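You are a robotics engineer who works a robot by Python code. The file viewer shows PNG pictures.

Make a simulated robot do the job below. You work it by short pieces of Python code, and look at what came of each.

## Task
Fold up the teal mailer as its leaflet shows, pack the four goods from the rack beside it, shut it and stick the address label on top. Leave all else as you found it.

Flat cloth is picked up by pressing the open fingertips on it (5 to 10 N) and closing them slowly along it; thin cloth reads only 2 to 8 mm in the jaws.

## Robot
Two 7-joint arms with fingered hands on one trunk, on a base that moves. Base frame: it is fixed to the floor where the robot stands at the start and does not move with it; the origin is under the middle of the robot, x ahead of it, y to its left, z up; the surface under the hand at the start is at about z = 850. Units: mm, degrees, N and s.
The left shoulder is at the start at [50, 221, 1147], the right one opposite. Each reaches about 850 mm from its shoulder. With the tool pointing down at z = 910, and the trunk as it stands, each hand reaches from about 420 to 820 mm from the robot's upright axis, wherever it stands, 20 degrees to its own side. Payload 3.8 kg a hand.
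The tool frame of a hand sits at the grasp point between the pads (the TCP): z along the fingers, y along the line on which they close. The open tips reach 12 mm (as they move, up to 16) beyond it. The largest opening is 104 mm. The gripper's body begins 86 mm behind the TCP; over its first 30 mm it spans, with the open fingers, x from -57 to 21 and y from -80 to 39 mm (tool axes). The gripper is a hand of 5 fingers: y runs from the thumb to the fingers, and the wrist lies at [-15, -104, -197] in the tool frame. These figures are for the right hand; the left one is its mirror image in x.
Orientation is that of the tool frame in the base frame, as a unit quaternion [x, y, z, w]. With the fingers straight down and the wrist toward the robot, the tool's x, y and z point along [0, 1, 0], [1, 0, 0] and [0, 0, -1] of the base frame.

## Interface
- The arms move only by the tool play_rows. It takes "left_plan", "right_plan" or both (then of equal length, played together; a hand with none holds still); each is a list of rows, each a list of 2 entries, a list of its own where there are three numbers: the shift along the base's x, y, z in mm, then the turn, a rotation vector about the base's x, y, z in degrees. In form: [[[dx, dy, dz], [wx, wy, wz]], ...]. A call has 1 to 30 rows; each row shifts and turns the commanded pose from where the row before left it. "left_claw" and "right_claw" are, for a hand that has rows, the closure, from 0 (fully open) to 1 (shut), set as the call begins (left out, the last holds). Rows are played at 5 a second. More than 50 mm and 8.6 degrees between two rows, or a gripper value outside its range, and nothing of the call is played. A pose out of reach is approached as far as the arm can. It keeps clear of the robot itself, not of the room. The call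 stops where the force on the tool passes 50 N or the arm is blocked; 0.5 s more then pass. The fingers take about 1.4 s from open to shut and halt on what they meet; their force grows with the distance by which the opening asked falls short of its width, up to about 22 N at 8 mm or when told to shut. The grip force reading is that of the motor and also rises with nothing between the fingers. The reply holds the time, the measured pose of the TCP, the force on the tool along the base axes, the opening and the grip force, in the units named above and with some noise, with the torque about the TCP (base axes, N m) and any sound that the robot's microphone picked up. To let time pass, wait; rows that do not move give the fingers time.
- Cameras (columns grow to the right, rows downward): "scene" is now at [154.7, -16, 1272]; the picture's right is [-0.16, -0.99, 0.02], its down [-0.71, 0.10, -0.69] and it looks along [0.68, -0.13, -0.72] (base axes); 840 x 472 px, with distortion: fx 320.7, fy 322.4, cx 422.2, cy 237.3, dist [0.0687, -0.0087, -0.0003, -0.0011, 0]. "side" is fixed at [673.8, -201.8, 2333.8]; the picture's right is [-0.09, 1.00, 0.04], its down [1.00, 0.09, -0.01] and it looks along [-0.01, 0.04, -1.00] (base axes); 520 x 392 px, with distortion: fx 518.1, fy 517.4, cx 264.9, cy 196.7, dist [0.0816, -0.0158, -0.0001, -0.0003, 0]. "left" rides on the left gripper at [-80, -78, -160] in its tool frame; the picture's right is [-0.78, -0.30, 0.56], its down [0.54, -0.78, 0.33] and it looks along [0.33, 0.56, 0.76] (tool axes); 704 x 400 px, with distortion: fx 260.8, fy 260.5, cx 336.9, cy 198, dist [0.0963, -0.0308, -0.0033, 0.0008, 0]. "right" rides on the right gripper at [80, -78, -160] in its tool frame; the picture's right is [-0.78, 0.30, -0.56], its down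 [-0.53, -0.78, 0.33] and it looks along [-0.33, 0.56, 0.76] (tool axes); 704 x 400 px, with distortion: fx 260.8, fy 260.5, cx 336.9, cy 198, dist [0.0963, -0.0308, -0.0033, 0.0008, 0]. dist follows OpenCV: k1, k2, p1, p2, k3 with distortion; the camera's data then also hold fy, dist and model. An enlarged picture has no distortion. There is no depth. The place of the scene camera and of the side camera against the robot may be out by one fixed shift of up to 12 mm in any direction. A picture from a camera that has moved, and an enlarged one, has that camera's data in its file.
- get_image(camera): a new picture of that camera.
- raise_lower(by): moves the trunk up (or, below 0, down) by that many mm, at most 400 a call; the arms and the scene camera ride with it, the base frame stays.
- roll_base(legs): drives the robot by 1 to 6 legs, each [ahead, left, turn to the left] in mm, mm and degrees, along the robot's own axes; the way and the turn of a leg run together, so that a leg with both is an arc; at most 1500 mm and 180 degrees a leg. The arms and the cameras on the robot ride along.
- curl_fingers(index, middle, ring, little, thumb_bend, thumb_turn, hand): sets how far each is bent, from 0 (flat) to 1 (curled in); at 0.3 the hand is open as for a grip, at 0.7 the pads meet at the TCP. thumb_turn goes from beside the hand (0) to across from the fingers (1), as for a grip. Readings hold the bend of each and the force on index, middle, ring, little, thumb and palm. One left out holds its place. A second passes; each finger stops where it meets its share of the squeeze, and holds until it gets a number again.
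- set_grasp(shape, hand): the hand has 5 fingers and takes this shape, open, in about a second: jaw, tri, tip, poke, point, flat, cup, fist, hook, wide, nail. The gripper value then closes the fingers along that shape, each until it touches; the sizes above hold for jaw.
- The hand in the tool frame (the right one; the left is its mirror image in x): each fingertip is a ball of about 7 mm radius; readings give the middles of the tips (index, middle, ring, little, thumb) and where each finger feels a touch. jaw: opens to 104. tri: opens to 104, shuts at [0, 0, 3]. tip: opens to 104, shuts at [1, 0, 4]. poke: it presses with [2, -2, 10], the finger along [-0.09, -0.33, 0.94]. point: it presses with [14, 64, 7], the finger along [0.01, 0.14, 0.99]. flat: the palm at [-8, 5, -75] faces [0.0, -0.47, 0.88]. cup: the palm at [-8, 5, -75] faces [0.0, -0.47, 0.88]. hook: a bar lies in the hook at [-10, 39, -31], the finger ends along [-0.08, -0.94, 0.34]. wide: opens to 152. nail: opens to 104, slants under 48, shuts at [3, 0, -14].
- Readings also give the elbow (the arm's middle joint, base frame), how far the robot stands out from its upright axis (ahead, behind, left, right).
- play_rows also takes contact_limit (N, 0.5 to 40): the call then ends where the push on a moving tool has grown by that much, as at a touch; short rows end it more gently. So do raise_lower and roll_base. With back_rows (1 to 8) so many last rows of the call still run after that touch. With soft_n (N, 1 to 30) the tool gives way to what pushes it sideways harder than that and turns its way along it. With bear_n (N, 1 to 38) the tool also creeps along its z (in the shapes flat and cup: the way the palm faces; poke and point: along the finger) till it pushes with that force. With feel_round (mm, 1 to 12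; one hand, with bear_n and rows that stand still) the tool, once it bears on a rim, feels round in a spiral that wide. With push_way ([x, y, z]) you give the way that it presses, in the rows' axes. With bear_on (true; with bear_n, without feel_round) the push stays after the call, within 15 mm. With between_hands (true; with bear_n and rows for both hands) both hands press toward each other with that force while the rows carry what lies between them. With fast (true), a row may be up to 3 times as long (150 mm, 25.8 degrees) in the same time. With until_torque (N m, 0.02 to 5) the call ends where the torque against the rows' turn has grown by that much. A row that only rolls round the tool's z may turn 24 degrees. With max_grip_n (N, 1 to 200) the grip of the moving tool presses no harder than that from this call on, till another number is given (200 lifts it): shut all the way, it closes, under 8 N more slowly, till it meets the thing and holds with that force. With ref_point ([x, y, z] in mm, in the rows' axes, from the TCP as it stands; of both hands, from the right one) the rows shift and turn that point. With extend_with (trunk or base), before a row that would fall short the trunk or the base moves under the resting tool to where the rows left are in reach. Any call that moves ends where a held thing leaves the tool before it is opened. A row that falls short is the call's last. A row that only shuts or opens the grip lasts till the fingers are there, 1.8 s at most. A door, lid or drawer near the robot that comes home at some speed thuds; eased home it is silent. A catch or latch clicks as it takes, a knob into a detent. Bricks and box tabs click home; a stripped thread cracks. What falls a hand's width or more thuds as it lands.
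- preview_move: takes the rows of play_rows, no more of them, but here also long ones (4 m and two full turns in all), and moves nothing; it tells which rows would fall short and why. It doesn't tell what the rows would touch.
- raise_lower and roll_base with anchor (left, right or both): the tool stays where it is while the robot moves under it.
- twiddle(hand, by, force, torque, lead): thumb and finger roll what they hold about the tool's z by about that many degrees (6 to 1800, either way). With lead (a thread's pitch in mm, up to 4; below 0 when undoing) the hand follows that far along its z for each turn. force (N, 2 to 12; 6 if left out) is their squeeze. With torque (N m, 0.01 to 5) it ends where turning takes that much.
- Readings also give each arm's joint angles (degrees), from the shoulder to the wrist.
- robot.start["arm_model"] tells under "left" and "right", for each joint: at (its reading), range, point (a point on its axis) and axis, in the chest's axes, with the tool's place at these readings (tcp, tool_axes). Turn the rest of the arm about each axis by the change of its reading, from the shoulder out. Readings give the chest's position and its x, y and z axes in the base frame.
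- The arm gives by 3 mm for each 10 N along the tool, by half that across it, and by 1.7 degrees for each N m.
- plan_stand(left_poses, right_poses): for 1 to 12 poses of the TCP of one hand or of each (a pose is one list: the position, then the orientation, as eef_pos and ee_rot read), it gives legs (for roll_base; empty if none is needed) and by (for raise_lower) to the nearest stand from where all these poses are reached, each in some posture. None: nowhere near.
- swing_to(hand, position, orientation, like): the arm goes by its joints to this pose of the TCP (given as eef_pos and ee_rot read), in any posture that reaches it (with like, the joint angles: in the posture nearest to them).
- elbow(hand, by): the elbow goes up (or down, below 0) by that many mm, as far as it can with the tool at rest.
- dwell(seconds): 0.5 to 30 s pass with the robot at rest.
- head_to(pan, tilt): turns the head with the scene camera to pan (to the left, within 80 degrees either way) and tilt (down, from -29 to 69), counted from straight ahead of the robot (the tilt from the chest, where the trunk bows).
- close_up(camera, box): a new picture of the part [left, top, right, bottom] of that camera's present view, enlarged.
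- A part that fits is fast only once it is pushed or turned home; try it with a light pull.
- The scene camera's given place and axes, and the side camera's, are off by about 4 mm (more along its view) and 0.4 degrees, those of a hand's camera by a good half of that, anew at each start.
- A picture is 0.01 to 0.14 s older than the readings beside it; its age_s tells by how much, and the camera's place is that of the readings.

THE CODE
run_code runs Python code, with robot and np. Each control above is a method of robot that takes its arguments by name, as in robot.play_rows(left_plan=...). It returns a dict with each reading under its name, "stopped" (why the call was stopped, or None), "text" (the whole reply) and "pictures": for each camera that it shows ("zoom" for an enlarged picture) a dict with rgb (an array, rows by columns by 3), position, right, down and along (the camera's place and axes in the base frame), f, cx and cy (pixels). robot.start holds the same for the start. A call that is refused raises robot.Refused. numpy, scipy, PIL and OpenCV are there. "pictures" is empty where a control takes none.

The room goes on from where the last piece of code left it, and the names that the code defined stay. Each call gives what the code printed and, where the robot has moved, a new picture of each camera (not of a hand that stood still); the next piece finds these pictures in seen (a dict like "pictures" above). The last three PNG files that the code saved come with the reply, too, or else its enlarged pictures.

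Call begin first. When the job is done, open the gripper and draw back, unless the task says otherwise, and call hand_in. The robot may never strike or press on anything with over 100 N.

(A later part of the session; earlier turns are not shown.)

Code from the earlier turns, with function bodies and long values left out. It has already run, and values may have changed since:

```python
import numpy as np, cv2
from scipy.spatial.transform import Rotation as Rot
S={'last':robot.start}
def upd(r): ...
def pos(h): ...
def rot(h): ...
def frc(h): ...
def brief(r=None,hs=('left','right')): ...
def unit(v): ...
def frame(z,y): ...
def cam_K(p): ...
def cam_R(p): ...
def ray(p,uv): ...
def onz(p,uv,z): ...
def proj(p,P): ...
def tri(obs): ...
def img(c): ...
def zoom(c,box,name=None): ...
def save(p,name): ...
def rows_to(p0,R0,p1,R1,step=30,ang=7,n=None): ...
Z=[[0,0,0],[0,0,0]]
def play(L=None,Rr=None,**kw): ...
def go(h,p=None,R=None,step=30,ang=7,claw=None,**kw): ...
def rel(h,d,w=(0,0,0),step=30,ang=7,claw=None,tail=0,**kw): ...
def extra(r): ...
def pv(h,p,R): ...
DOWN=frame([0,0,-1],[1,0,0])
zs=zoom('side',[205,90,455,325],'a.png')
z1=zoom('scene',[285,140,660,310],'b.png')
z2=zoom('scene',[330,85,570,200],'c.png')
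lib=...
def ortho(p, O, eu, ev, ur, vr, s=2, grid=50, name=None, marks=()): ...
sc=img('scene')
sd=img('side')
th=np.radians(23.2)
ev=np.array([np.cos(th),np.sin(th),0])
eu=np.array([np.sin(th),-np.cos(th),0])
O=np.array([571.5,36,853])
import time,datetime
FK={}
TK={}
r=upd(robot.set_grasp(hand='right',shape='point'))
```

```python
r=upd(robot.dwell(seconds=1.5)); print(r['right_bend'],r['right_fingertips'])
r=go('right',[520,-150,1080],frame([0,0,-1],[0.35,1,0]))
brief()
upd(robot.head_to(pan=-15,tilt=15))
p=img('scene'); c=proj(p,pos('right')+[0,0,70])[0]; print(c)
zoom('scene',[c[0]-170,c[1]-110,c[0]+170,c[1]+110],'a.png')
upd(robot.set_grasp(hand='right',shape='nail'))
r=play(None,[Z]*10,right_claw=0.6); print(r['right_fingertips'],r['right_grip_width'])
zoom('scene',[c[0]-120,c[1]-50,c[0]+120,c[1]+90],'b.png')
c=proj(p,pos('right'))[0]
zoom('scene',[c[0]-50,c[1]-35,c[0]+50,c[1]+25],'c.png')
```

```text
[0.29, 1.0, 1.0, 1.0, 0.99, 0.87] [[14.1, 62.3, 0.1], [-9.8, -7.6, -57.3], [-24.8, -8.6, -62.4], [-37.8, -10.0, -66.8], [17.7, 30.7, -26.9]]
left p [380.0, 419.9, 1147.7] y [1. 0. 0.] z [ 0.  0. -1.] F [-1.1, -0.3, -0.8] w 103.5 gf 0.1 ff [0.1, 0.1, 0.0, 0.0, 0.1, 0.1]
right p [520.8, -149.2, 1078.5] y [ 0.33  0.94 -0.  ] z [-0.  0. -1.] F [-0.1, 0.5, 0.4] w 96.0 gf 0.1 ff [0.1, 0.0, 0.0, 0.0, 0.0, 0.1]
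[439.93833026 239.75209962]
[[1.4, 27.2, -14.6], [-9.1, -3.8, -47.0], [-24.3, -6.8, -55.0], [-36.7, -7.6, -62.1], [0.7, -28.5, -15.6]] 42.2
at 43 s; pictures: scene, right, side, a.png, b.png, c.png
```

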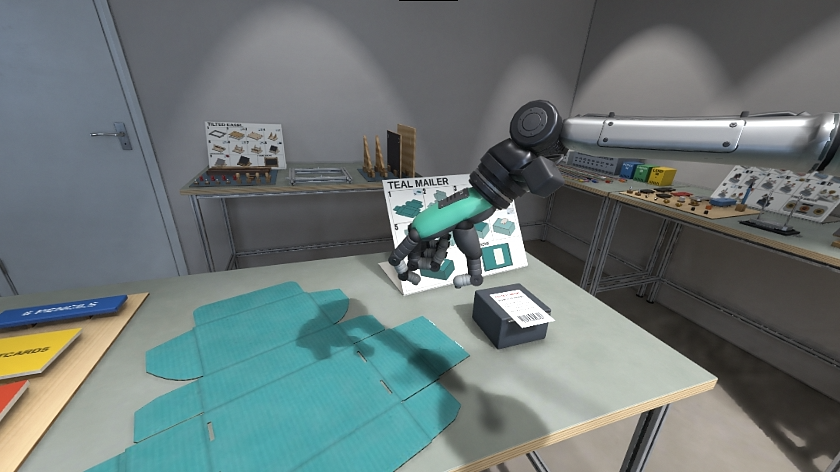

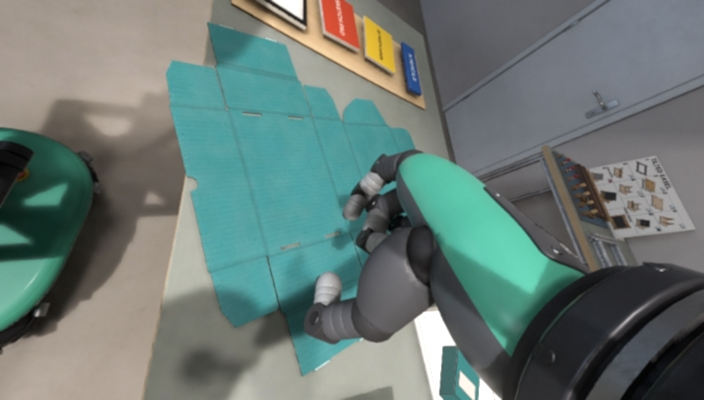

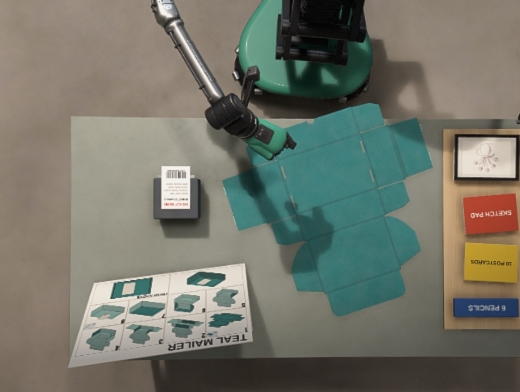

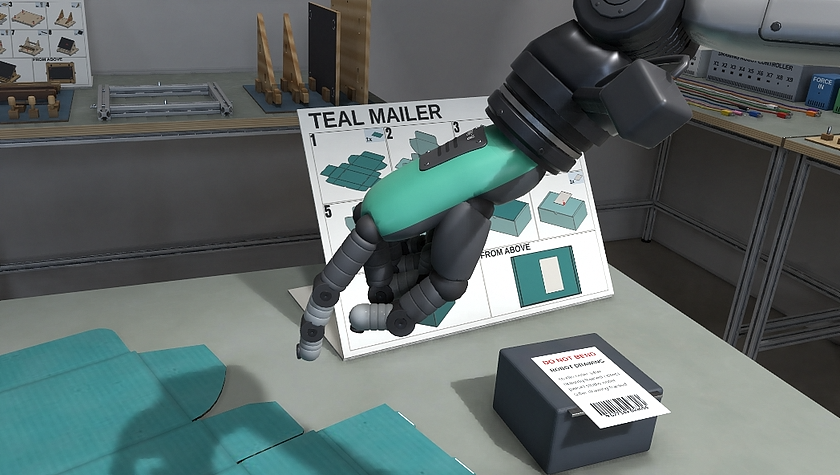

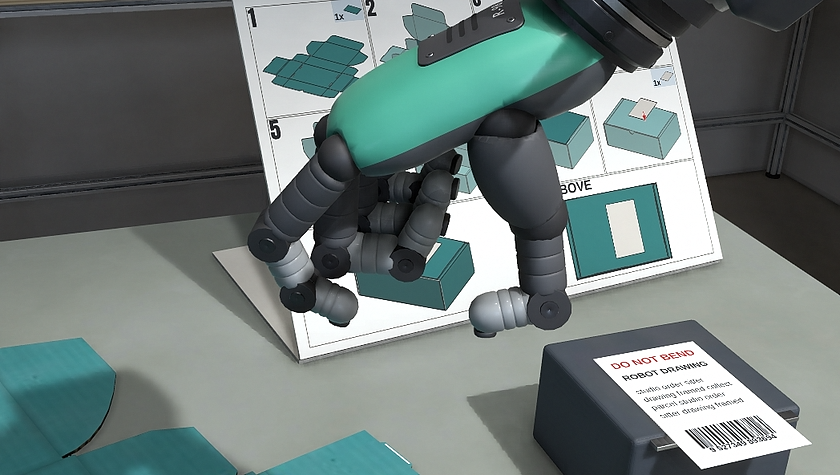

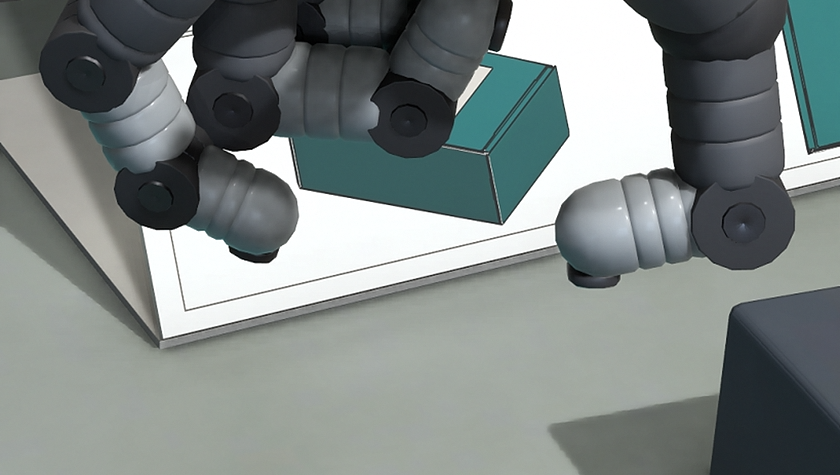

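```python
r=go('right',[540,-170,1190],frame([0,0,-1],[0.35,1,0]))
upd(robot.head_to(pan=-15,tilt=-5))
ims=[]
for sh,cl in (('point',None),('poke',None),('jaw',0.0),('jaw',0.8)):
    upd(robot.set_grasp(hand='right',shape=sh)); 
    if cl: play(None,[Z]*10,right_claw=cl)
    r=upd(robot.dwell(seconds=1.5)); print(sh,r['right_bend'],r['right_fingertips'])
    p=img('scene'); c=proj(p,pos('right')+[0,-25,85])[0]
    z=zoom('scene',[c[0]-200,c[1]-130,c[0]+200,c[1]+130])
    M=rot('right').as_matrix()
    ims.append(ortho(z,pos('right')+M[:,0]*8,M[:,1],-M[:,2],(-150,90),(-20,220),s=2.2,grid=20))
save(np.vstack([np.hstack(ims[:2]),np.hstack(ims[2:])]),'a.png')
```

```text
point [0.29, 1.0, 1.0, 1.0, 0.98, 0.87] [[14.0, 63.2, 0.5], [-8.2, -6.5, -58.2], [-25.2, -9.4, -61.2], [-36.8, -10.2, -67.3], [17.2, 31.1, -27.7]]
poke [0.71, 0.93, 0.95, 0.96, 1.0, 1.0] [[1.7, 0.3, 3.0], [-9.2, -4.1, -47.1], [-24.5, -7.0, -54.4], [-37.1, -8.9, -62.3], [5.9, -2.8, -40.9]]
jaw [0.3, 0.3, 0.3, 0.33, 0.3, 0.97] [[6.2, 58.6, 3.1], [-10.2, 58.9, 3.7], [-28.0, 58.6, -0.1], [-42.8, 55.2, -18.2], [0.6, -60.4, 2.6]]
jaw [0.62, 0.62, 0.62, 0.62, 0.62, 1.0] [[6.3, 18.0, 3.7], [-11.5, 17.9, 4.2], [-27.4, 17.7, 0.0], [-42.7, 19.8, -11.5], [-0.3, -17.8, 2.9]]
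at 60 s; pictures: scene, right, side, a.png
```

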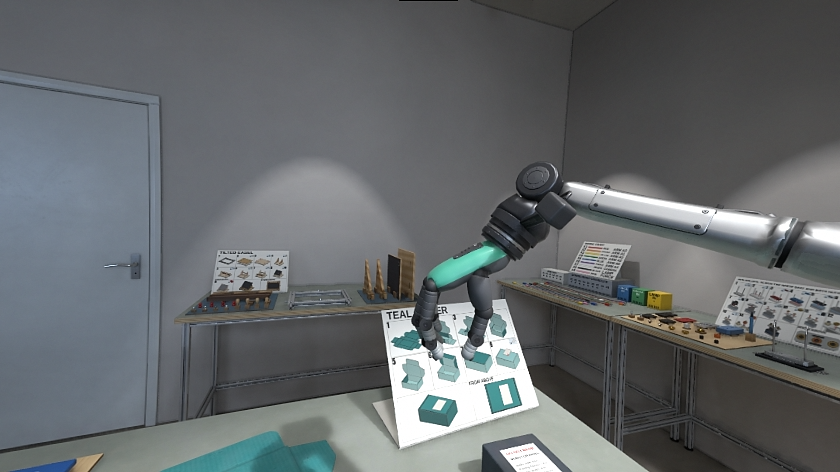

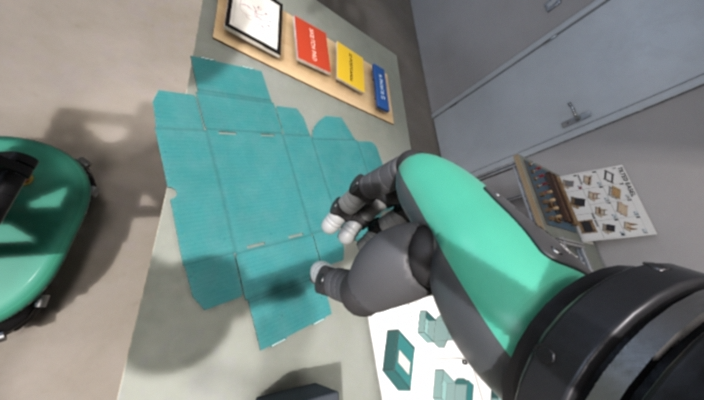

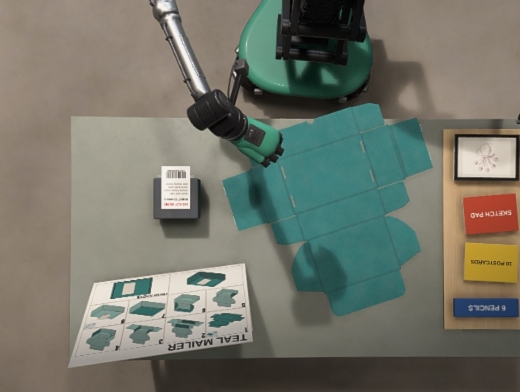

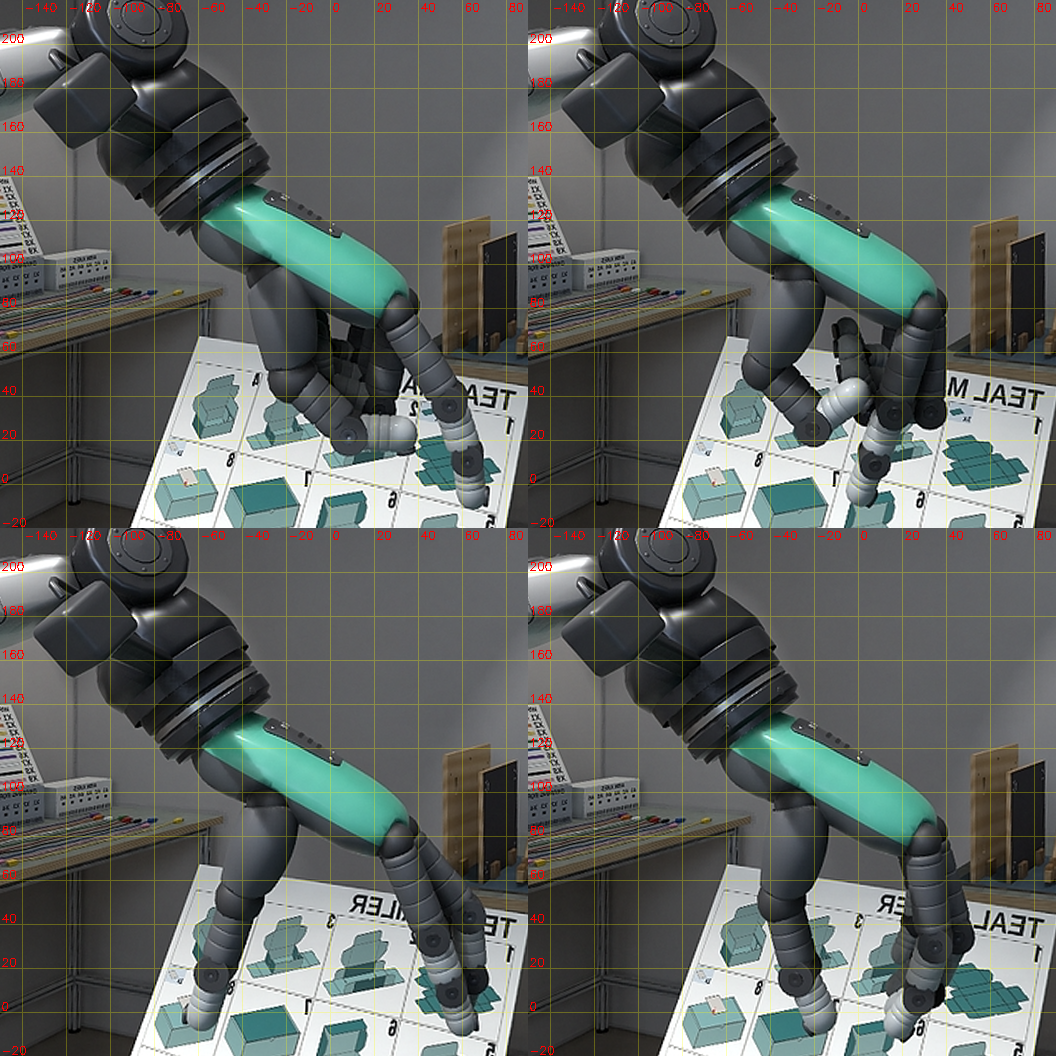

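```python
lib=r'''
B={'O':np.array([571.0,37,853.]),'th':23.0}
def bR(): 
    t=np.radians(B['th']); return np.array([[np.sin(t),np.cos(t),0],[-np.cos(t),np.sin(t),0],[0,0,1]])
def bp(u,v,w=0): return B['O']+bR()@np.array([u,v,w],float)
def bd(u,v,w=0): return bR()@np.array([u,v,w],float)
def tob(P): return (np.array(P,float)-B['O'])@bR()
def bf(z,y): return frame(bd(*z),bd(*y))
def tips(h): return pos(h)+rot(h).apply(np.array(S['last'][h+'_fingertips'],float))
def tloc(h,i=0): return np.array(S['last'][h+'_fingertips'][i],float)
def gotip(h,P,R=None,i=0,t=None,**kw):
    R=rot(h) if R is None else R
    t=tloc(h,i) if t is None else np.array(t,float)
    return go(h,np.array(P,float)-R.apply(t),R,**kw)
def yawdown(a,pitch=0):
    # tool pointing down; y turned a degrees from box +v toward -u; pitch>0 tips the fingers toward tool y
    a=np.radians(a); p=np.radians(pitch); f=np.array([-np.sin(a),np.cos(a),0])
    return bf(f*np.sin(p)+np.array([0,0,-1])*np.cos(p), f*np.cos(p)+np.array([0,0,1])*np.sin(p))
def st(hs=('left','right')):
    r=S['last']
    for h in hs:
        T=tob(tips(h))
        print(h,'idx',T[0].round(1),'thumb',T[4].round(1),'F(uvw)',(frc(h)@bR()).round(1),'ff',r[h+'_finger forces'],'w',r[h+'_grip_width'],'elb',np.round(r[h+'_elbow']),'q',np.round(r[h+'_joint angles']).astype(int).tolist())
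    e=extra(r)
    if e: print('  >>',e)
def shape(h,s,wait=1.0):
    upd(robot.set_grasp(hand=h,shape=s))
    if wait: upd(robot.dwell(seconds=wait))
'''
open('lib3.py','w').write(lib)
exec(lib)
upd(robot.raise_lower(by=110))
upd(robot.head_to(pan=3,tilt=45))
shape('left','poke',0); shape('right','poke',0.5)
print(pv('left',bp(-100,0,60),yawdown(-60)))
print(pv('right',bp(100,0,60),yawdown(45)))
gotip('right',bp(105,0,80),yawdown(45))
gotip('left',bp(-105,0,80),yawdown(-65))
st()
```

```text
every row is in reach
right hand would fall short: row 1 (row 1: joint 1, 2 at its end (1 is at the shoulder); short by 180.0 mm and 1.0 degrees; another posture of the arm reaches the last pose; with extend_with the robot looks for a place from which the rows are in reach)
right off by [-33.4 -46.7 159.6] 1.5 | right hand out of reach, approached as far as the arm can: row 8 (row 8: joint 1, 2 at its end (1 is at the shoulder); short by 20.0 mm and 0.0 degrees) / right joints allow a turn about the tool's z of: [70.0, 0.0]
left off by [ 0.3 -1.9 -2.4] 0.4 | left joints allow a turn about the tool's z of: [100.0, -110.0]
left idx [-103.2   -0.5   77.6] thumb [-106.1   -5.2  120.1] F(uvw) [ 0.5 -0.3  0. ] ff [0.0, 0.1, 0.0, 0.1, 0.0, 0.1] w 0.1 elb [ 195.  406. 1115.] q [47, 43, -52, 95, 61, -59, -3]
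right idx [134.2 -47.7 239.3] thumb [135.  -54.  283.6] F(uvw) [-0.8  1.4  1. ] ff [0.0, 0.0, 0.1, 0.0, 0.0, 0.0] w 0.1 elb [ 266. -361. 1343.] q [-67, 147, 61, 72, 139, -52, -49]
  >> left joints allow a turn about the tool's z of: [100.0, -110.0]
at 73 s; pictures: scene, right, left, side
```

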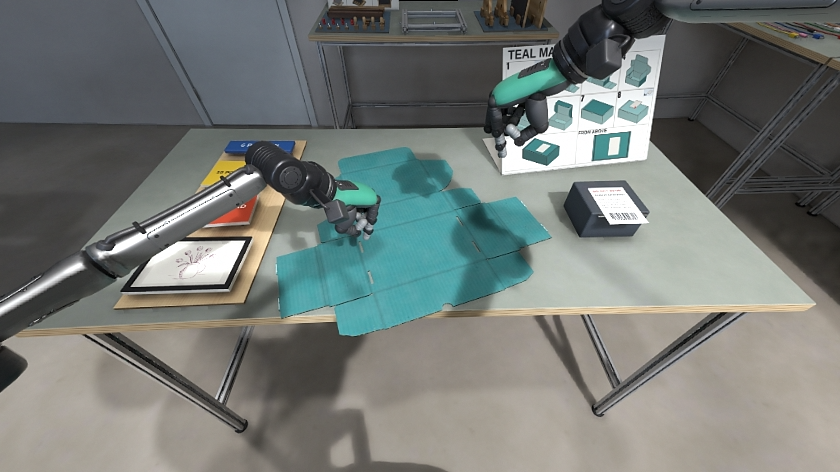

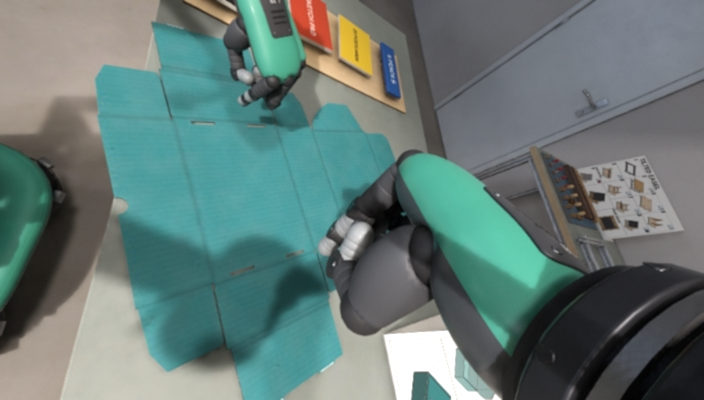

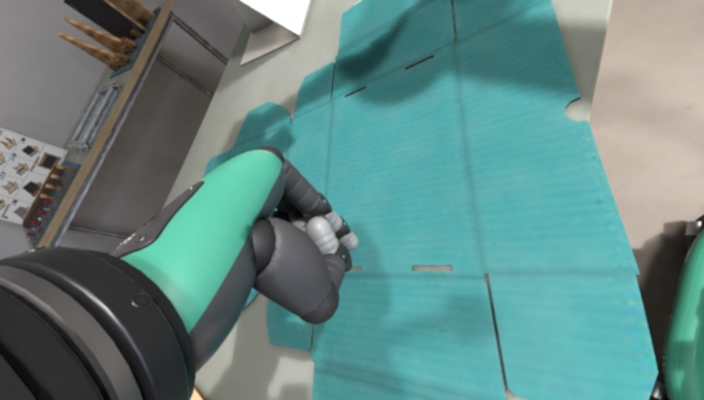

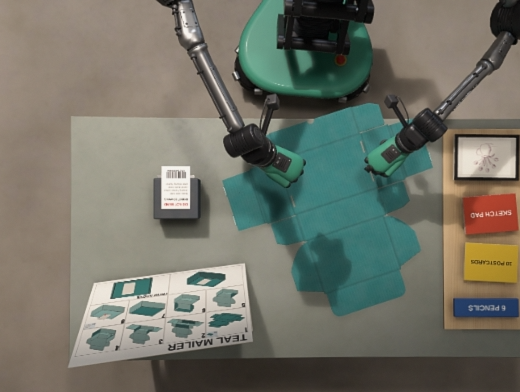

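```python
lib=r'''
from scipy.optimize import least_squares
AM=robot.start['arm_model']
def chest():
    r=S['last']; return np.array(r['chest position'],float), np.array(r['chest axes'],float).T
def fk(h,q,ch=None,pts=False):
    m=AM[h]; R=np.eye(3); t=np.zeros(3); P=[]
    for i in range(7):
        a=unit(m['axis'][i]); p=np.array(m['point'][i],float)
        P.append(R@p+t)
        Ri=Rot.from_rotvec(a*np.radians(q[i]-m['at'][i])).as_matrix()
        t=t+R@(p-Ri@p); R=R@Ri
    c,C=ch or chest()
    tp=c+C@(R@np.array(m['tcp'])+t); TR=C@R@np.array(m['tool_axes']).T
    if pts: return tp,TR,np.array([c+C@x for x in P])
    return tp,TR
def qnow(h): return np.array(S['last'][h+'_joint angles'],float)
QN=np.array([45,40,-30,85,40,-50,0.])
def ik(h,p,R,q0,ch=None,reg=0.02,qref=None,marg=4):
    rg=np.array(AM[h]['range'],float); Rm=R.as_matrix(); q0=np.clip(q0,rg[:,0]+marg+.1,rg[:,1]-marg-.1)
    qref=q0 if qref is None else qref
    def f(q):
        tp,TR=fk(h,q,ch)
        return np.r_[tp-p,3*Rot.from_matrix(TR@Rm.T).as_rotvec(degrees=True),reg*(q-qref)]
    s=least_squares(f,q0,bounds=(rg[:,0]+marg,rg[:,1]-marg),max_nfev=60)
    return s.x,np.linalg.norm(s.fun[:6])
def margin(h,q):
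    rg=np.array(AM[h]['range'],float); return np.minimum(q-rg[:,0],rg[:,1]-q)
def iks(h,p,R,n=14,ch=None,seed=0):
    rg=np.array(AM[h]['range'],float); g=np.random.default_rng(seed); out=[]
    for k in range(n):
        q0=rg[:,0]+(rg[:,1]-rg[:,0])*(0.15+0.7*g.random(7))
        q,e=ik(h,np.array(p,float),R,q0,ch)
        if e<2: out.append((q,margin(h,q).min(),fk(h,q,ch,True)[2][3]))
    out.sort(key=lambda x:-x[1]); return out
def showiks(h,p,R,k=5,**kw):
    for q,m,e in iks(h,p,R,**kw)[:k]: print('  q',q.round().astype(int).tolist(),'margin',round(m),'elbow',e.round())
def tcp_for(P,R,t): return np.array(P,float)-R.apply(np.array(t,float))
def swing(h,p,R,like=None):
    kw={} if like is None else {'like':[float(x) for x in like]}
    return upd(robot.swing_to(hand=h,position=[float(x) for x in p],orientation=R.as_quat().tolist(),**kw))
'''
open('lib4.py','w').write(lib)
exec(lib)
for h in ('left','right'):
    tp,TR,P=fk(h,qnow(h),pts=True); print(tp-pos(h),np.degrees(Rot.from_matrix(TR@rot(h).as_matrix().T).magnitude()),P[3],S['last'][h+'_elbow'])
print(chest())
t0=time.time()
showiks('right',bp(105,0,80),yawdown(45),k=10); print(time.time()-t0)
```

```text
[-0.4126057  -0.92877866  1.20824951] 0.15792080496282718 [ 193.24765404  403.85535645 1114.41323184] [194.9, 405.9, 1114.7]
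[-2.08169364 -0.6951745  -0.49430452] 0.1061453275903148 [ 266.72033736 -360.67090156 1341.25664674] [266.5, -361.1, 1343.4]
(array([-1.9800e+01, -1.0000e+00,  1.2652e+03]), array([[ 9.992e-01,  0.000e+00,  3.910e-02],
       [ 0.000e+00,  1.000e+00,  2.000e-04],
       [-3.910e-02, -2.000e-04,  9.992e-01]]))
  q [86, 20, -106, 51, -52, 46, 126] margin 41 elbow [ 301. -296. 1226.]
  q [58, 11, -37, 51, 64, -72, -51] margin 34 elbow [ 272. -259. 1119.]
  q [56, 8, -31, 51, 58, -74, -52] margin 31 elbow [ 270. -249. 1112.]
  q [56, 8, -30, 51, 57, -74, -53] margin 31 elbow [ 269. -247. 1111.]
  q [55, 7, -29, 51, -124, 75, 127] margin 30 elbow [ 269. -245. 1110.]
  q [54, 5, -24, 51, 51, -77, -54] margin 28 elbow [ 267. -236. 1106.]
  q [54, 5, -23, 51, -129, 77, 126] margin 28 elbow [ 267. -236. 1106.]
  q [100, 11, -143, 51, -4, 39, 107] margin 4 elbow [ 311. -259. 1281.]
  q [55, -19, 26, 51, 4, -87, -74] margin 4 elbow [ 259. -139. 1115.]
3.557305097579956
at 73 s; pictures: none, as the robot has not moved
```

```python
lib=r'''
def jpath(h,q1,n=8):
    q0=qnow(h)
    for s in np.linspace(0,1,n):
        tp,TR,P=fk(h,q0+(q1-q0)*s,pts=True); print('  tcp',tp.round(),'wrist',P[5].round(),'elbow',P[3].round())
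'''
open('lib5.py','w').write(lib); exec(lib)
Pt=np.array([520,-200,1080.]); Rt=yawdown(30)
q,e=ik('right',Pt,Rt,np.array([55,35,-45,80,64,-62,-21.])); print(q.round(),e)
jpath('right',q)
r=swing('right',Pt,Rt,q); st()
```

```text
[ 55.  49. -38.  97.  80. -78. -19.] 0.0036129625277805965
  tcp [ 579. -107. 1095.] wrist [ 555. -210. 1292.] elbow [ 267. -361. 1341.]
  tcp [ 583. -294. 1153.] wrist [ 522. -348. 1361.] elbow [ 201. -422. 1380.]
  tcp [ 534. -440. 1177.] wrist [ 458. -466. 1386.] elbow [ 128. -470. 1378.]
  tcp [ 475. -517. 1151.] wrist [ 398. -542. 1359.] elbow [  72. -502. 1337.]
  tcp [ 446. -518. 1094.] wrist [ 374. -563. 1301.] elbow [  49. -514. 1272.]
  tcp [ 459. -449. 1047.] wrist [ 395. -522. 1249.] elbow [  69. -506. 1207.]
  tcp [ 494. -334. 1041.] wrist [ 440. -426. 1238.] elbow [ 123. -478. 1164.]
  tcp [ 520. -200. 1080.] wrist [ 469. -292. 1277.] elbow [ 196. -432. 1159.]
left idx [-104.     0.3   79. ] thumb [-106.9   -4.4  121.5] F(uvw) [0.1 0.1 0.7] ff [0.0, 0.1, 0.0, 0.1, 0.0, 0.1] w 0.1 elb [ 191.  411. 1118.] q [48, 44, -53, 96, 62, -58, -3]
right idx [ 196.6 -139.8  223.3] thumb [ 195.8 -146.   267.6] F(uvw) [ 0.3 -1.  -0.5] ff [0.0, 0.1, 0.0, 0.0, 0.1, 0.0] w 0.1 elb [ 197. -427. 1153.] q [54, 49, -36, 98, 80, -80, -20]
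at 77 s; pictures: scene, right, side
```

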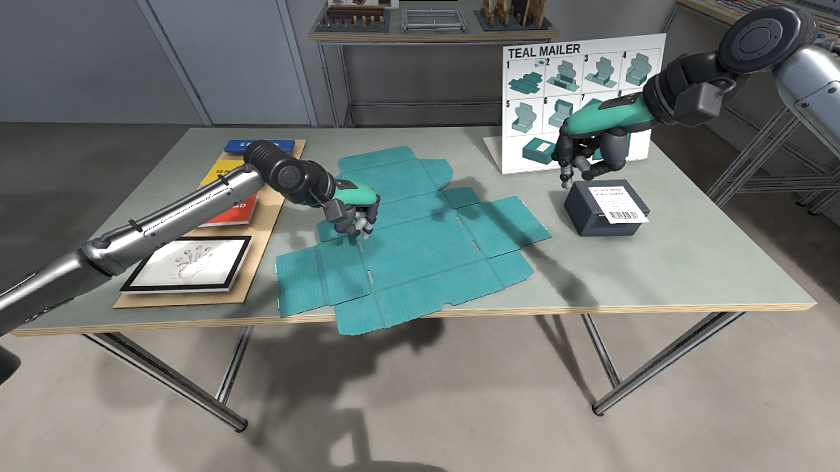

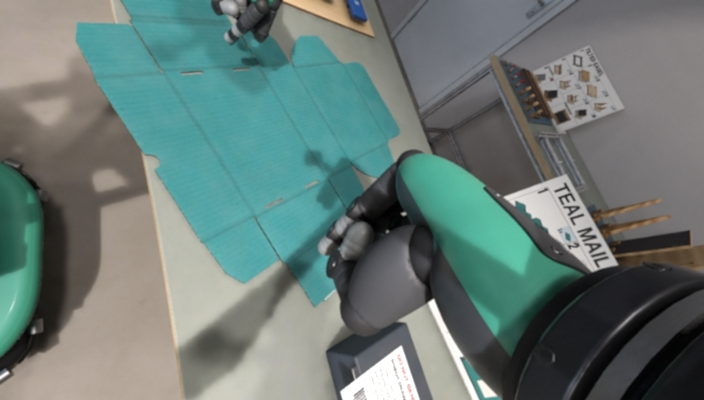

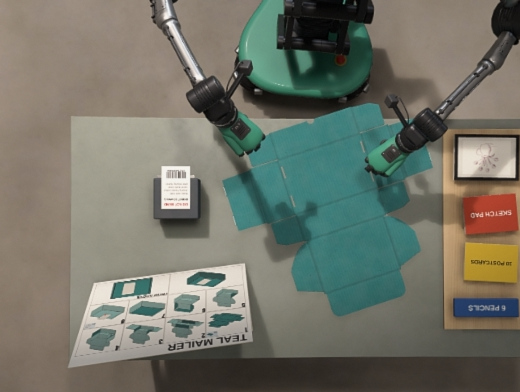

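```python
lib=r'''
class Short(Exception): pass
def check(L=None,Rr=None):
    a={}; n=max(len(L or []),len(Rr or []))
    def thin(X):
        X=X+[Z]*(n-len(X))
        if n<=30: return X
        k=int(np.ceil(n/30)); out=[]
        for i in range(0,n,k):
            d=np.sum([x[0] for x in X[i:i+k]],0); w=Rot.identity()
            for x in X[i:i+k]: w=Rot.from_rotvec(x[1],degrees=True)*w
            out.append([d.tolist(),w.as_rotvec(degrees=True).tolist()])
        return out
    if L: a['left_plan']=thin(L)
    if Rr: a['right_plan']=thin(Rr)
    t=robot.preview_move(**a)['text']
    if 'every row is in reach' not in t:
        raise Short(' / '.join(l for l in t.split('\n') if 'fingertips at' not in l))
def go(h,p=None,R=None,step=30,ang=7,claw=None,chk=True,tail=0,**kw):
    p=pos(h) if p is None else np.array(p,float); R=rot(h) if R is None else R
    rows=rows_to(pos(h),rot(h),p,R,step,ang)+[Z]*tail
    if claw is not None: kw[h+'_claw']=claw
    if chk: check(rows,None) if h=='left' else check(None,rows)
    r=play(rows,None,**kw) if h=='left' else play(None,rows,**kw)
    e=np.linalg.norm(pos(h)-p); ea=np.degrees((rot(h)*R.inv()).magnitude())
    if (e>4 or ea>2) and not r['stopped']: print(h,'off by',(pos(h)-p).round(1),round(ea,1),'|',extra(r))
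    return r
def touch(h,d,lim=2.5,step=3):
    r=rel(h,d,step=step,contact_limit=lim)
    return r
'''
open('lib6.py','w').write(lib); exec(lib)
gotip('right',bp(105,0,80),yawdown(35))
for h,u in (('left',-105),('right',105)):
    gotip(h,bp(u,0,25))
    r=touch(h,[0,0,-30]); st([h]); print(tips(h)[0])
    upd(robot.dwell(seconds=0.6)); st([h])
```

```text
stopped: stopped in row 7 (left hand): the force on the tool changed by as much as was asked; the commanded pose now lies on the row's line, as far along as the tool got
left idx [-108.3   -1.8    8.8] thumb [-109.8   -6.3   51.8] F(uvw) [0.8 0.8 0.4] ff [0.2, 0.1, 0.0, 0.0, 0.0, 0.0] w 0.1 elb [ 186.  396. 1094.] q [43, 41, -55, 89, 59, -50, -7]
  >> left joints allow a turn about the tool's z of: [90.0, -170.0] / stopped in row 7 (left hand): the force on the tool changed by as much as was asked; the commanded pose now lies on the row's line, as far along as the tool got
[527.01306276 135.96508799 861.8       ]
left idx [-108.5   -1.7    8.9] thumb [-109.9   -6.3   51.9] F(uvw) [-0.1 -0.3 -0.2] ff [0.1, 0.1, 0.1, 0.1, 0.0, 0.0] w 0.1 elb [ 186.  396. 1094.] q [43, 41, -55, 89, 59, -50, -7]
  >> left_mean force: [0.05, -0.02, 0.57] / right_mean force: [-0.1, -0.17, -0.48]
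stopped: stopped in row 8 (right hand): the force on the tool changed by as much as was asked; the commanded pose now lies on the row's line, as far along as the tool got
right idx [103.9  -0.3   8.5] thumb [103.9  -5.7  52.4] F(uvw) [0.  0.3 1.1] ff [0.4, 0.1, 0.0, 0.1, 0.0, 0.1] w 0.1 elb [ 261. -269. 1104.] q [55, 14, -48, 50, 67, -57, -42]
  >> right_touch: [[5.4, 3.1, 11.0], -, -, -, -] / right joints allow a turn about the tool's z of: [120.0, -20.0] / stopped in row 8 (right hand): the force on the tool changed by as much as was asked; the commanded pose now lies on the row's line, as far along as the tool got
[611.30466184 -58.71841716 861.49710553]
right idx [106.9  -2.9   7. ] thumb [105.7  -7.6  51.9] F(uvw) [-0.1 -1.3  0.2] ff [0.5, 0.0, 0.0, 0.0, 0.0, 0.0] w 0.1 elb [ 259. -270. 1102.] q [55, 14, -48, 50, 67, -57, -42]
  >> left_mean force: [0.16, 0.1, 0.08] / right_mean force: [-0.11, 0.24, 1.41] / right_touch: [[4.7, 4.3, 11.3], -, -, -, -]
at 86 s; pictures: scene, right, left, side
```

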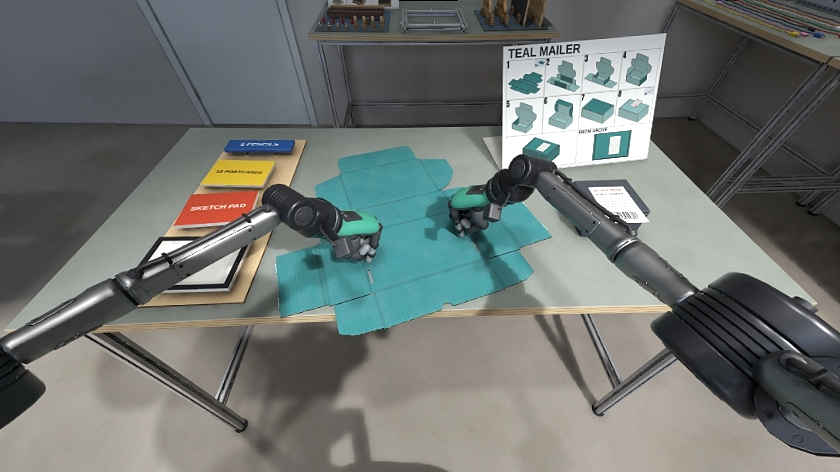

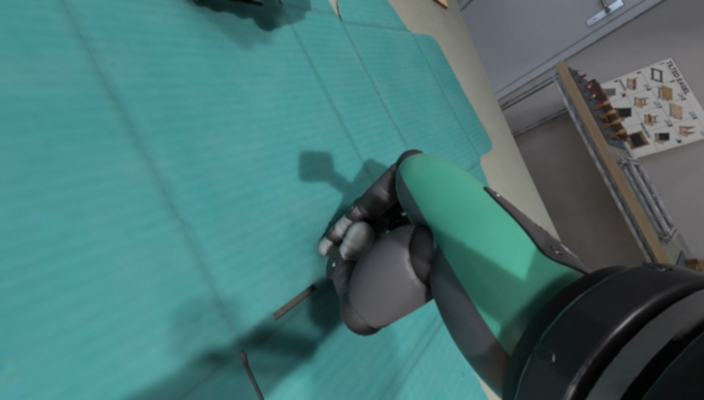

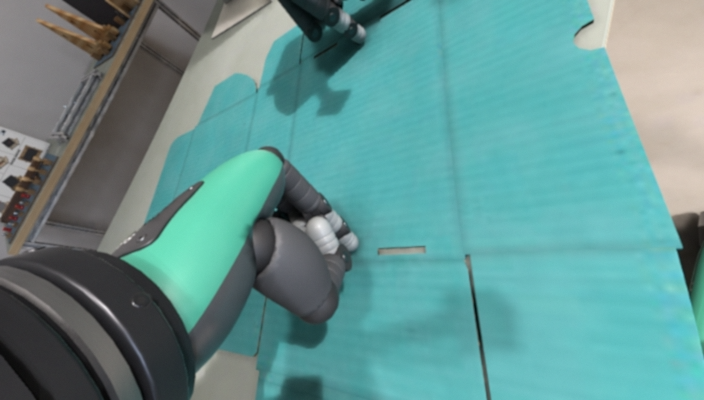

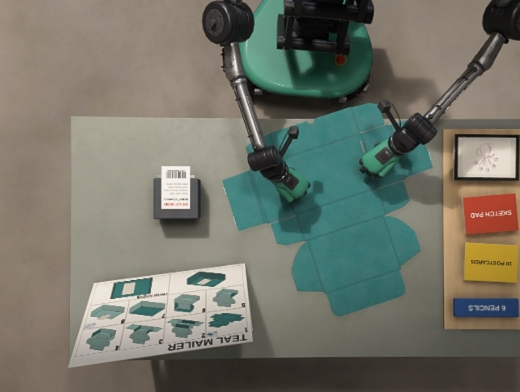

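```python
for k in range(3):
    play([[[0,0,-1.5],[0,0,0]],Z,Z,Z],[[[0,0,-1.5],[0,0,0]],Z,Z,Z]); st(); print(pos('left'),pos('right'),tloc('left'),tloc('right'))
```

```text
left idx [-108.2   -1.5    8.6] thumb [-109.6   -6.1   51.6] F(uvw) [0.4 1.  2.2] ff [2.4, 0.1, 0.0, 0.0, 0.0, 0.1] w 0.1 elb [ 186.  396. 1094.] q [43, 41, -55, 89, 59, -50, -7]
right idx [106.8  -2.5   6.8] thumb [105.6  -7.1  51.7] F(uvw) [1.1 1.  3.7] ff [3.0, 0.0, 0.1, 0.0, 0.0, 0.0] w 0.1 elb [ 263. -271. 1100.] q [55, 14, -48, 50, 67, -57, -42]
  >> left_mean force: [0.33, 0.06, 2.22] / left_touch: [[-5.8, 3.3, 11.4], -, -, -, -] / right_mean force: [0.59, 0.2, 2.42] / right_touch: [[5.1, 2.5, 11.0], -, -, -, -] / left joints allow a turn about the tool's z of: [90.0, -170.0] / right joints allow a turn about the tool's z of: [120.0, -20.0]
[528.3 137.5 864.5] [612.7 -62.9 863.5] [-1.8  0.3  2.9] [ 2.2 -0.7  3.7]
left idx [-108.    -1.5    8.5] thumb [-109.5   -6.    51.5] F(uvw) [-0.1  0.9  4.5] ff [4.2, 0.0, 0.1, 0.0, 0.0, 0.0] w 0.1 elb [ 185.  394. 1094.] q [43, 41, -55, 89, 59, -50, -7]
right idx [106.7  -2.5   6.6] thumb [105.6  -7.3  51.5] F(uvw) [ 0.1 -0.3  3.6] ff [4.0, 0.0, 0.0, 0.1, 0.0, 0.0] w 0.1 elb [ 260. -272. 1102.] q [55, 14, -48, 50, 67, -57, -42]
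  >> left_mean force: [0.48, 0.17, 4.0] / left_touch: [[-5.3, 3.1, 10.7], -, -, -, -] / right_mean force: [-0.04, -0.29, 3.94] / right_touch: [[4.9, 3.3, 11.9], -, -, -, -] / left joints allow a turn about the tool's z of: [90.0, -170.0] / right joints allow a turn about the tool's z of: [120.0, -20.0]
[528.4 137.4 864.4] [612.6 -62.8 863.3] [-1.8  0.3  2.9] [ 2.2 -0.7  3.7]
left idx [-107.4   -1.3    7.9] thumb [-110.    -6.3   51.7] F(uvw) [-1.   1.5  5.5] ff [6.0, 0.0, 0.0, 0.0, 0.0, 0.1] w 0.1 elb [ 186.  395. 1093.] q [43, 41, -55, 89, 59, -50, -7]
right idx [106.6  -2.7   6.9] thumb [105.6  -7.6  51.8] F(uvw) [0.7 1.  5.3] ff [6.6, 0.0, 0.0, 0.1, 0.0, 0.0] w 0.1 elb [ 259. -268. 1102.] q [55, 14, -48, 50, 67, -57, -42]
  >> left_mean force: [1.64, 0.8, 5.55] / left_touch: [[-5.2, 4.1, 11.4], -, -, -, -] / right_mean force: [0.63, -0.71, 6.7] / right_touch: [[4.8, 3.3, 11.2], -, -, -, -] / left joints allow a turn about the tool's z of: [90.0, -170.0] / right joints allow a turn about the tool's z of: [120.0, -20.0]
[528.1 137.6 864.6] [612.4 -62.8 863.6] [-1.9  1.3  3.7] [ 2.2 -0.7  3.7]
at 89 s; pictures: scene, side
```

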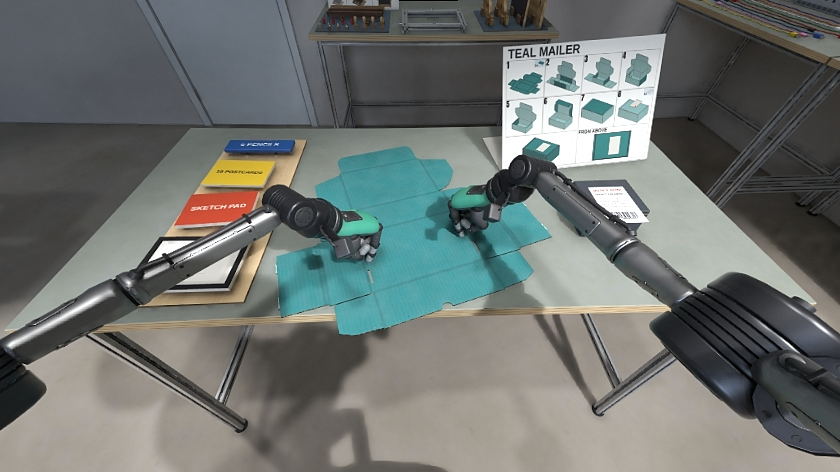

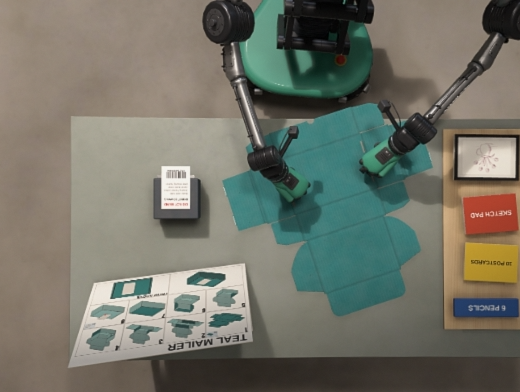

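```python
def slide_rows(c0,c1,dth,hs=('left','right'),n=20,turn=False):
    out={}
    for h in hs:
        p0=tips(h)[0]; rows=[]; prev=p0
        for k in range(1,n+1):
            s=k/n; p=c0+(c1-c0)*s+Rot.from_euler('z',dth*s,degrees=True).apply(p0-c0); p[2]=p0[2]
            rows.append([(p-prev).tolist(),[0,0,dth/n if turn else 0]]); prev=p
        out[h]=rows
    return out
c0=B['O'].copy(); c1=np.array([474,38,853.])
rw=slide_rows(c0,c1,-18.3,n=24,turn=True)
check(rw['left'],rw['right'])
play(rw['left'][:12],rw['right'][:12]); st()
play(rw['left'][12:],rw['right'][12:]); st()
```

```text
left idx [-123.5  -26.8    7.4] thumb [-127.   -31.3   50.8] F(uvw) [-1.2  2.7  7.9] ff [9.3, 0.0, 0.0, 0.1, 0.1, 0.0] w 0.1 elb [ 173.  414. 1100.] q [40, 46, -55, 94, 67, -50, -18]
right idx [ 84.8 -64.1   7.7] thumb [ 83.5 -66.9  51.1] F(uvw) [0.4 1.2 5.2] ff [5.5, 0.0, 0.1, 0.0, 0.0, 0.0] w 0.1 elb [ 213. -329. 1068.] q [42, 26, -49, 80, 54, -56, -15]
  >> left_touch: [[-3.3, 4.9, 11.3], -, -, -, -] / right_touch: [[5.2, 1.5, 9.7], -, -, -, -] / left joints allow a turn about the tool's z of: [140.0, -130.0] / right joints allow a turn about the tool's z of: [140.0, -60.0]
left idx [-139.9  -55.9    8. ] thumb [-143.8  -59.    50.7] F(uvw) [1.5 1.  7.7] ff [7.6, 0.0, 0.0, 0.0, 0.1, 0.0] w 0.1 elb [ 161.  428. 1109.] q [39, 50, -55, 98, 74, -51, -28]
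right idx [  61.  -125.3    7. ] thumb [  59.3 -127.9   50.4] F(uvw) [0.8 2.6 3.4] ff [6.6, 0.1, 0.1, 0.0, 0.0, 0.0] w 0.1 elb [ 161. -363. 1050.] q [32, 33, -48, 100, 40, -58, 6]
  >> left_touch: [[-5.2, 4.3, 10.4], -, -, -, -] / right_touch: [[5.0, 1.5, 9.9], -, -, -, -] / left joints allow a turn about the tool's z of: [150.0, -130.0] / right joints allow a turn about the tool's z of: [120.0, -140.0]
at 95 s; pictures: scene, right, left, side
```

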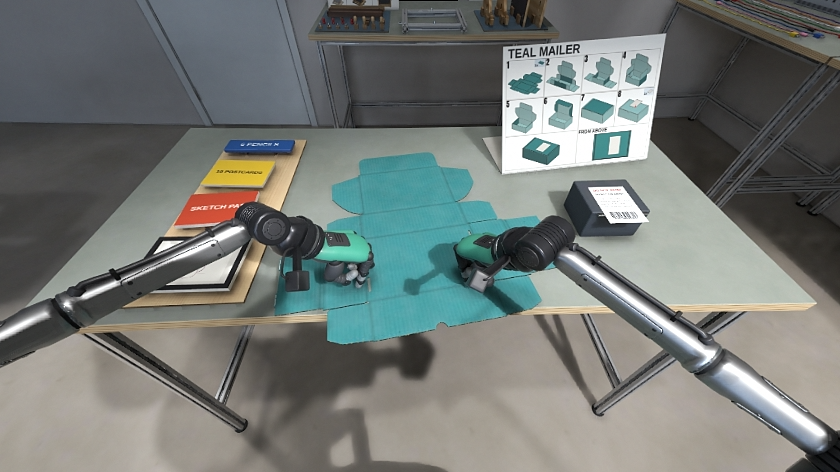

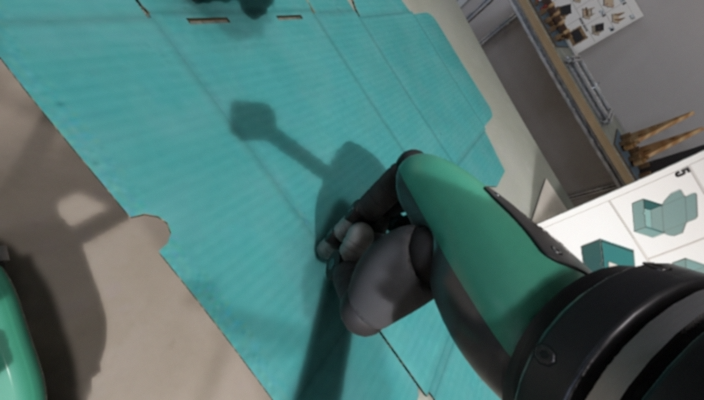

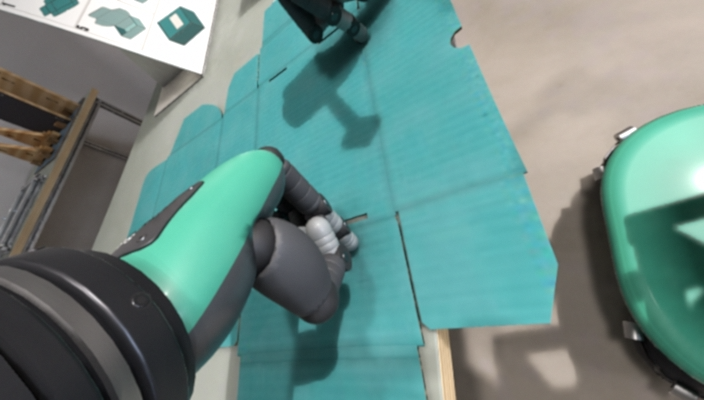

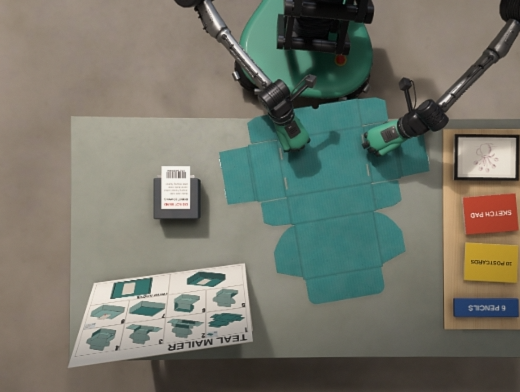

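```python
lib=r'''
A=dict(f=0,b=0,efl=0,efr=0,ebl=0,ebr=0,sl=0,sr=0,pl=0,pr=0,il=0,ir=0,lid=0,wl=0,wr=0,t=0)
def _child(Fr,o,dirv,ang):
    # Fr=(origin, e1 (along hinge), e2 (outward), n (inside normal)); dirv outward dir before fold
    O,e1,e2,n=Fr; c,s=np.cos(np.radians(ang)),np.sin(np.radians(ang))
    d=dirv[0]*e1+dirv[1]*e2; hx=dirv[1]*e1+abs(dirv[0])*e2
    return (O+o[0]*e1+o[1]*e2,hx if dirv[0] else e1,d*c+n*s,n*c-d*s)
def frames(a=None):
    a={**A,**(a or {})}
    F={'base':(np.zeros(3),np.array([1.,0,0]),np.array([0,1.,0]),np.array([0,0,1.]))}
    F['f']=_child(F['base'],(0,-82),(0,-1),a['f']); F['b']=_child(F['base'],(0,82),(0,1),a['b'])
    for s,n in ((-1,'l'),(1,'r')):
        F['ef'+n]=_child(F['f'],(122.5*s,0),(s,0),a['ef'+n]); F['eb'+n]=_child(F['b'],(122.5*s,0),(s,0),a['eb'+n])
        F['s'+n]=_child(F['base'],(126*s,0),(s,0),a['s'+n])
        F['p'+n]=_child(F['s'+n],(0,80.5),(0,1),a['p'+n]); F['i'+n]=_child(F['p'+n],(0,7),(0,1),a['i'+n])
    F['lid']=_child(F['b'],(0,80),(0,1),a['lid'])
    F['wl']=_child(F['lid'],(-114,0),(-1,0),a['wl']); F['wr']=_child(F['lid'],(114,0),(1,0),a['wr'])
    F['t']=_child(F['lid'],(0,159),(0,1),a['t'])
    return F
ear=[(2,0),(2,74),(4,76.5),(62,76.5),(75,52),(78,0)]
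wing=[(2,0),(4,14),(14,32),(35,52),(70,71),(128,71),(153,0)]
PG={'base':[(-126,-82),(126,-82),(126,82),(-126,82)],'f':[(-122.5,0),(122.5,0),(122.5,80),(10,80),(7,72),(0,69),(-7,72),(-10,80),(-122.5,80)],'b':[(-122.5,0),(122.5,0),(122.5,80),(-122.5,80)],
'efl':ear,'efr':ear,'ebl':ear,'ebr':ear,'lid':[(-114,0),(114,0),(114,159),(-114,159)],'wl':wing,'wr':wing,'t':[(-109,0),(-109,55),(-103,68),(-90,74),(90,74),(103,68),(109,55),(109,0)]}
for n in 'lr':
    PG['s'+n]=[(-82.5,0),(82.5,0),(82.5,80.5),(-82.5,80.5)]; PG['p'+n]=[(-78.5,0),(78.5,0),(78.5,7),(-78.5,7)]; PG['i'+n]=[(-78.5,0),(78.5,0),(76,78),(-76,78)]
def ppt(k,x,y,n=0,a=None):
    O,e1,e2,nn=frames(a)[k]; return O+x*e1+y*e2+n*nn
def overlay(p,a=None,name=None,keys=None,col=(255,0,0)):
    im=np.ascontiguousarray(p['rgb']).copy(); F=frames(a)
    for k,pg in PG.items():
        if keys and k not in keys: continue
        O,e1,e2,n=F[k]; P=np.array([O+x*e1+y*e2 for x,y in pg+pg[:1]])
        P=np.concatenate([np.linspace(P[i],P[i+1],5) for i in range(len(P)-1)])
        W=B['O']+P@bR().T
        if (((W-np.array(p['position']))@np.array(p['along']))<20).any(): continue
        cv2.polylines(im,[(proj(p,W)*16).astype(np.int32)],False,col,1,cv2.LINE_AA,4)
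    if name: save(im,name)
    return im
def tealmask(p):
    r=p['rgb'].astype(int); return ((r[...,1]-r[...,0]>0.22*r[...,1])&(r[...,2]-r[...,0]>0.22*r[...,2])&(abs(r[...,1]-r[...,2])<0.2*r[...,1])&(r[...,1]>25))
def sil(p,a=None,ss=1):
    m=np.zeros(p['rgb'].shape[:2],np.uint8); F=frames(a)
    for k,pg in PG.items():
        O,e1,e2,n=F[k]; P=np.array([O+x*e1+y*e2 for x,y in pg+pg[:1]])
        P=np.concatenate([np.linspace(P[i],P[i+1],3) for i in range(len(P)-1)])
        cv2.fillPoly(m,[(proj(p,B['O']+P@bR().T)*16).astype(np.int32)],255,cv2.LINE_AA,4)
    return m/255.
from scipy.optimize import minimize
def fitbox(ps,keys=(),pose=True,steps=None):
    Ms=[tealmask(p).astype(float) for p in ps]
    # dark or green pixels (arms) are unknown
    Ws=[]
    for p,M in zip(ps,Ms):
        r=p['rgb'].astype(int); unk=(M==0)&((r.max(2)<70)|((r[...,1]-r[...,0]>25)&(r[...,1]-r[...,2]>10)))
        Ws.append(1-cv2.dilate(unk.astype(np.uint8),np.ones((3,3))))
    x0=np.array(([B['O'][0],B['O'][1],B['th']] if pose else [])+[A[k] for k in keys],float)
    def setx(x):
        x=list(x)
        if pose: B['O'][0],B['O'][1],B['th']=x[:3]; x=x[3:]
        for k,v in zip(keys,x): A[k]=float(v)
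    def f(x):
        setx(x); return sum((np.abs(sil(p)-M)*W).sum() for p,M,W in zip(ps,Ms,Ws))
    x=x0.copy(); fx=f(x); stp=np.array(([8,8,3] if pose else [])+[8]*len(keys),float)
    for it in range(7):
        imp=True; c=0
        while imp and c<8:
            imp=False; c+=1
            for i in range(len(x)):
                for s in (1,-1):
                    y=x.copy(); y[i]+=s*stp[i]; fy=f(y)
                    if fy<fx: x,fx,imp=y,fy,True; break
        stp/=2
    setx(x); print('fit',B['O'].round(1),round(B['th'],1),{k:round(A[k],1) for k in keys},round(fx))
def sbox(p,m=25,a=None):
    F=frames(a); P=np.array([F[k][0]+x*F[k][1]+y*F[k][2] for k,pg in PG.items() for x,y in pg]); uv=proj(p,B['O']+P@bR().T)
    H,W=p['rgb'].shape[:2]
    return [max(0,uv[:,0].min()-m),max(0,uv[:,1].min()-m),min(W,uv[:,0].max()+m),min(H,uv[:,1].max()+m)]
def zbox(c,m=20): return zoom(c,sbox(img(c),m))
'''
open('lib7.py','w').write(lib); exec(lib)
play(rows_to(np.zeros(3),DOWN,[-40,150,130],DOWN),rows_to(np.zeros(3),DOWN,[-40,-150,130],DOWN)) if False else None
play([[[0,0,20],[0,0,0]]]*3,[[[0,0,20],[0,0,0]]]*3)
play([[[0,25,20],[0,0,0]]]*6,[[[0,-25,20],[0,0,0]]]*6)
r=upd(robot.roll_base(legs=[[-90,0,0]])); print(extra(r),r['robot x, y, heading'])
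upd(robot.head_to(pan=3,tilt=42))
B['O']=np.array([520,30,853.]);B['th']=12
z=zbox('scene',30); fitbox([z]); overlay(z,name='a.png'); st()
```

```text
[-90.9, 2.3, -0.3]
fit [536.4  27.5 853. ] 14.4 {} 13227
left idx [-297.9  -89.9  183.6] thumb [-299.9  -94.7  227. ] F(uvw) [0.4 0.9 0.3] ff [0.0, 0.1, 0.0, 0.1, 0.1, 0.0] w 0.1 elb [  25.  491. 1195.] q [45, 71, -38, 101, 100, -69, -41]
right idx [ 204.  -202.   183.7] thumb [ 202.1 -204.5  227.1] F(uvw) [ 0.6 -0.1  1. ] ff [0.1, 0.0, 0.0, 0.0, 0.1, 0.1] w 0.1 elb [  56. -459. 1137.] q [38, 56, -28, 111, 71, -73, -4]
at 101 s; pictures: scene, right, left, side, a.png
```

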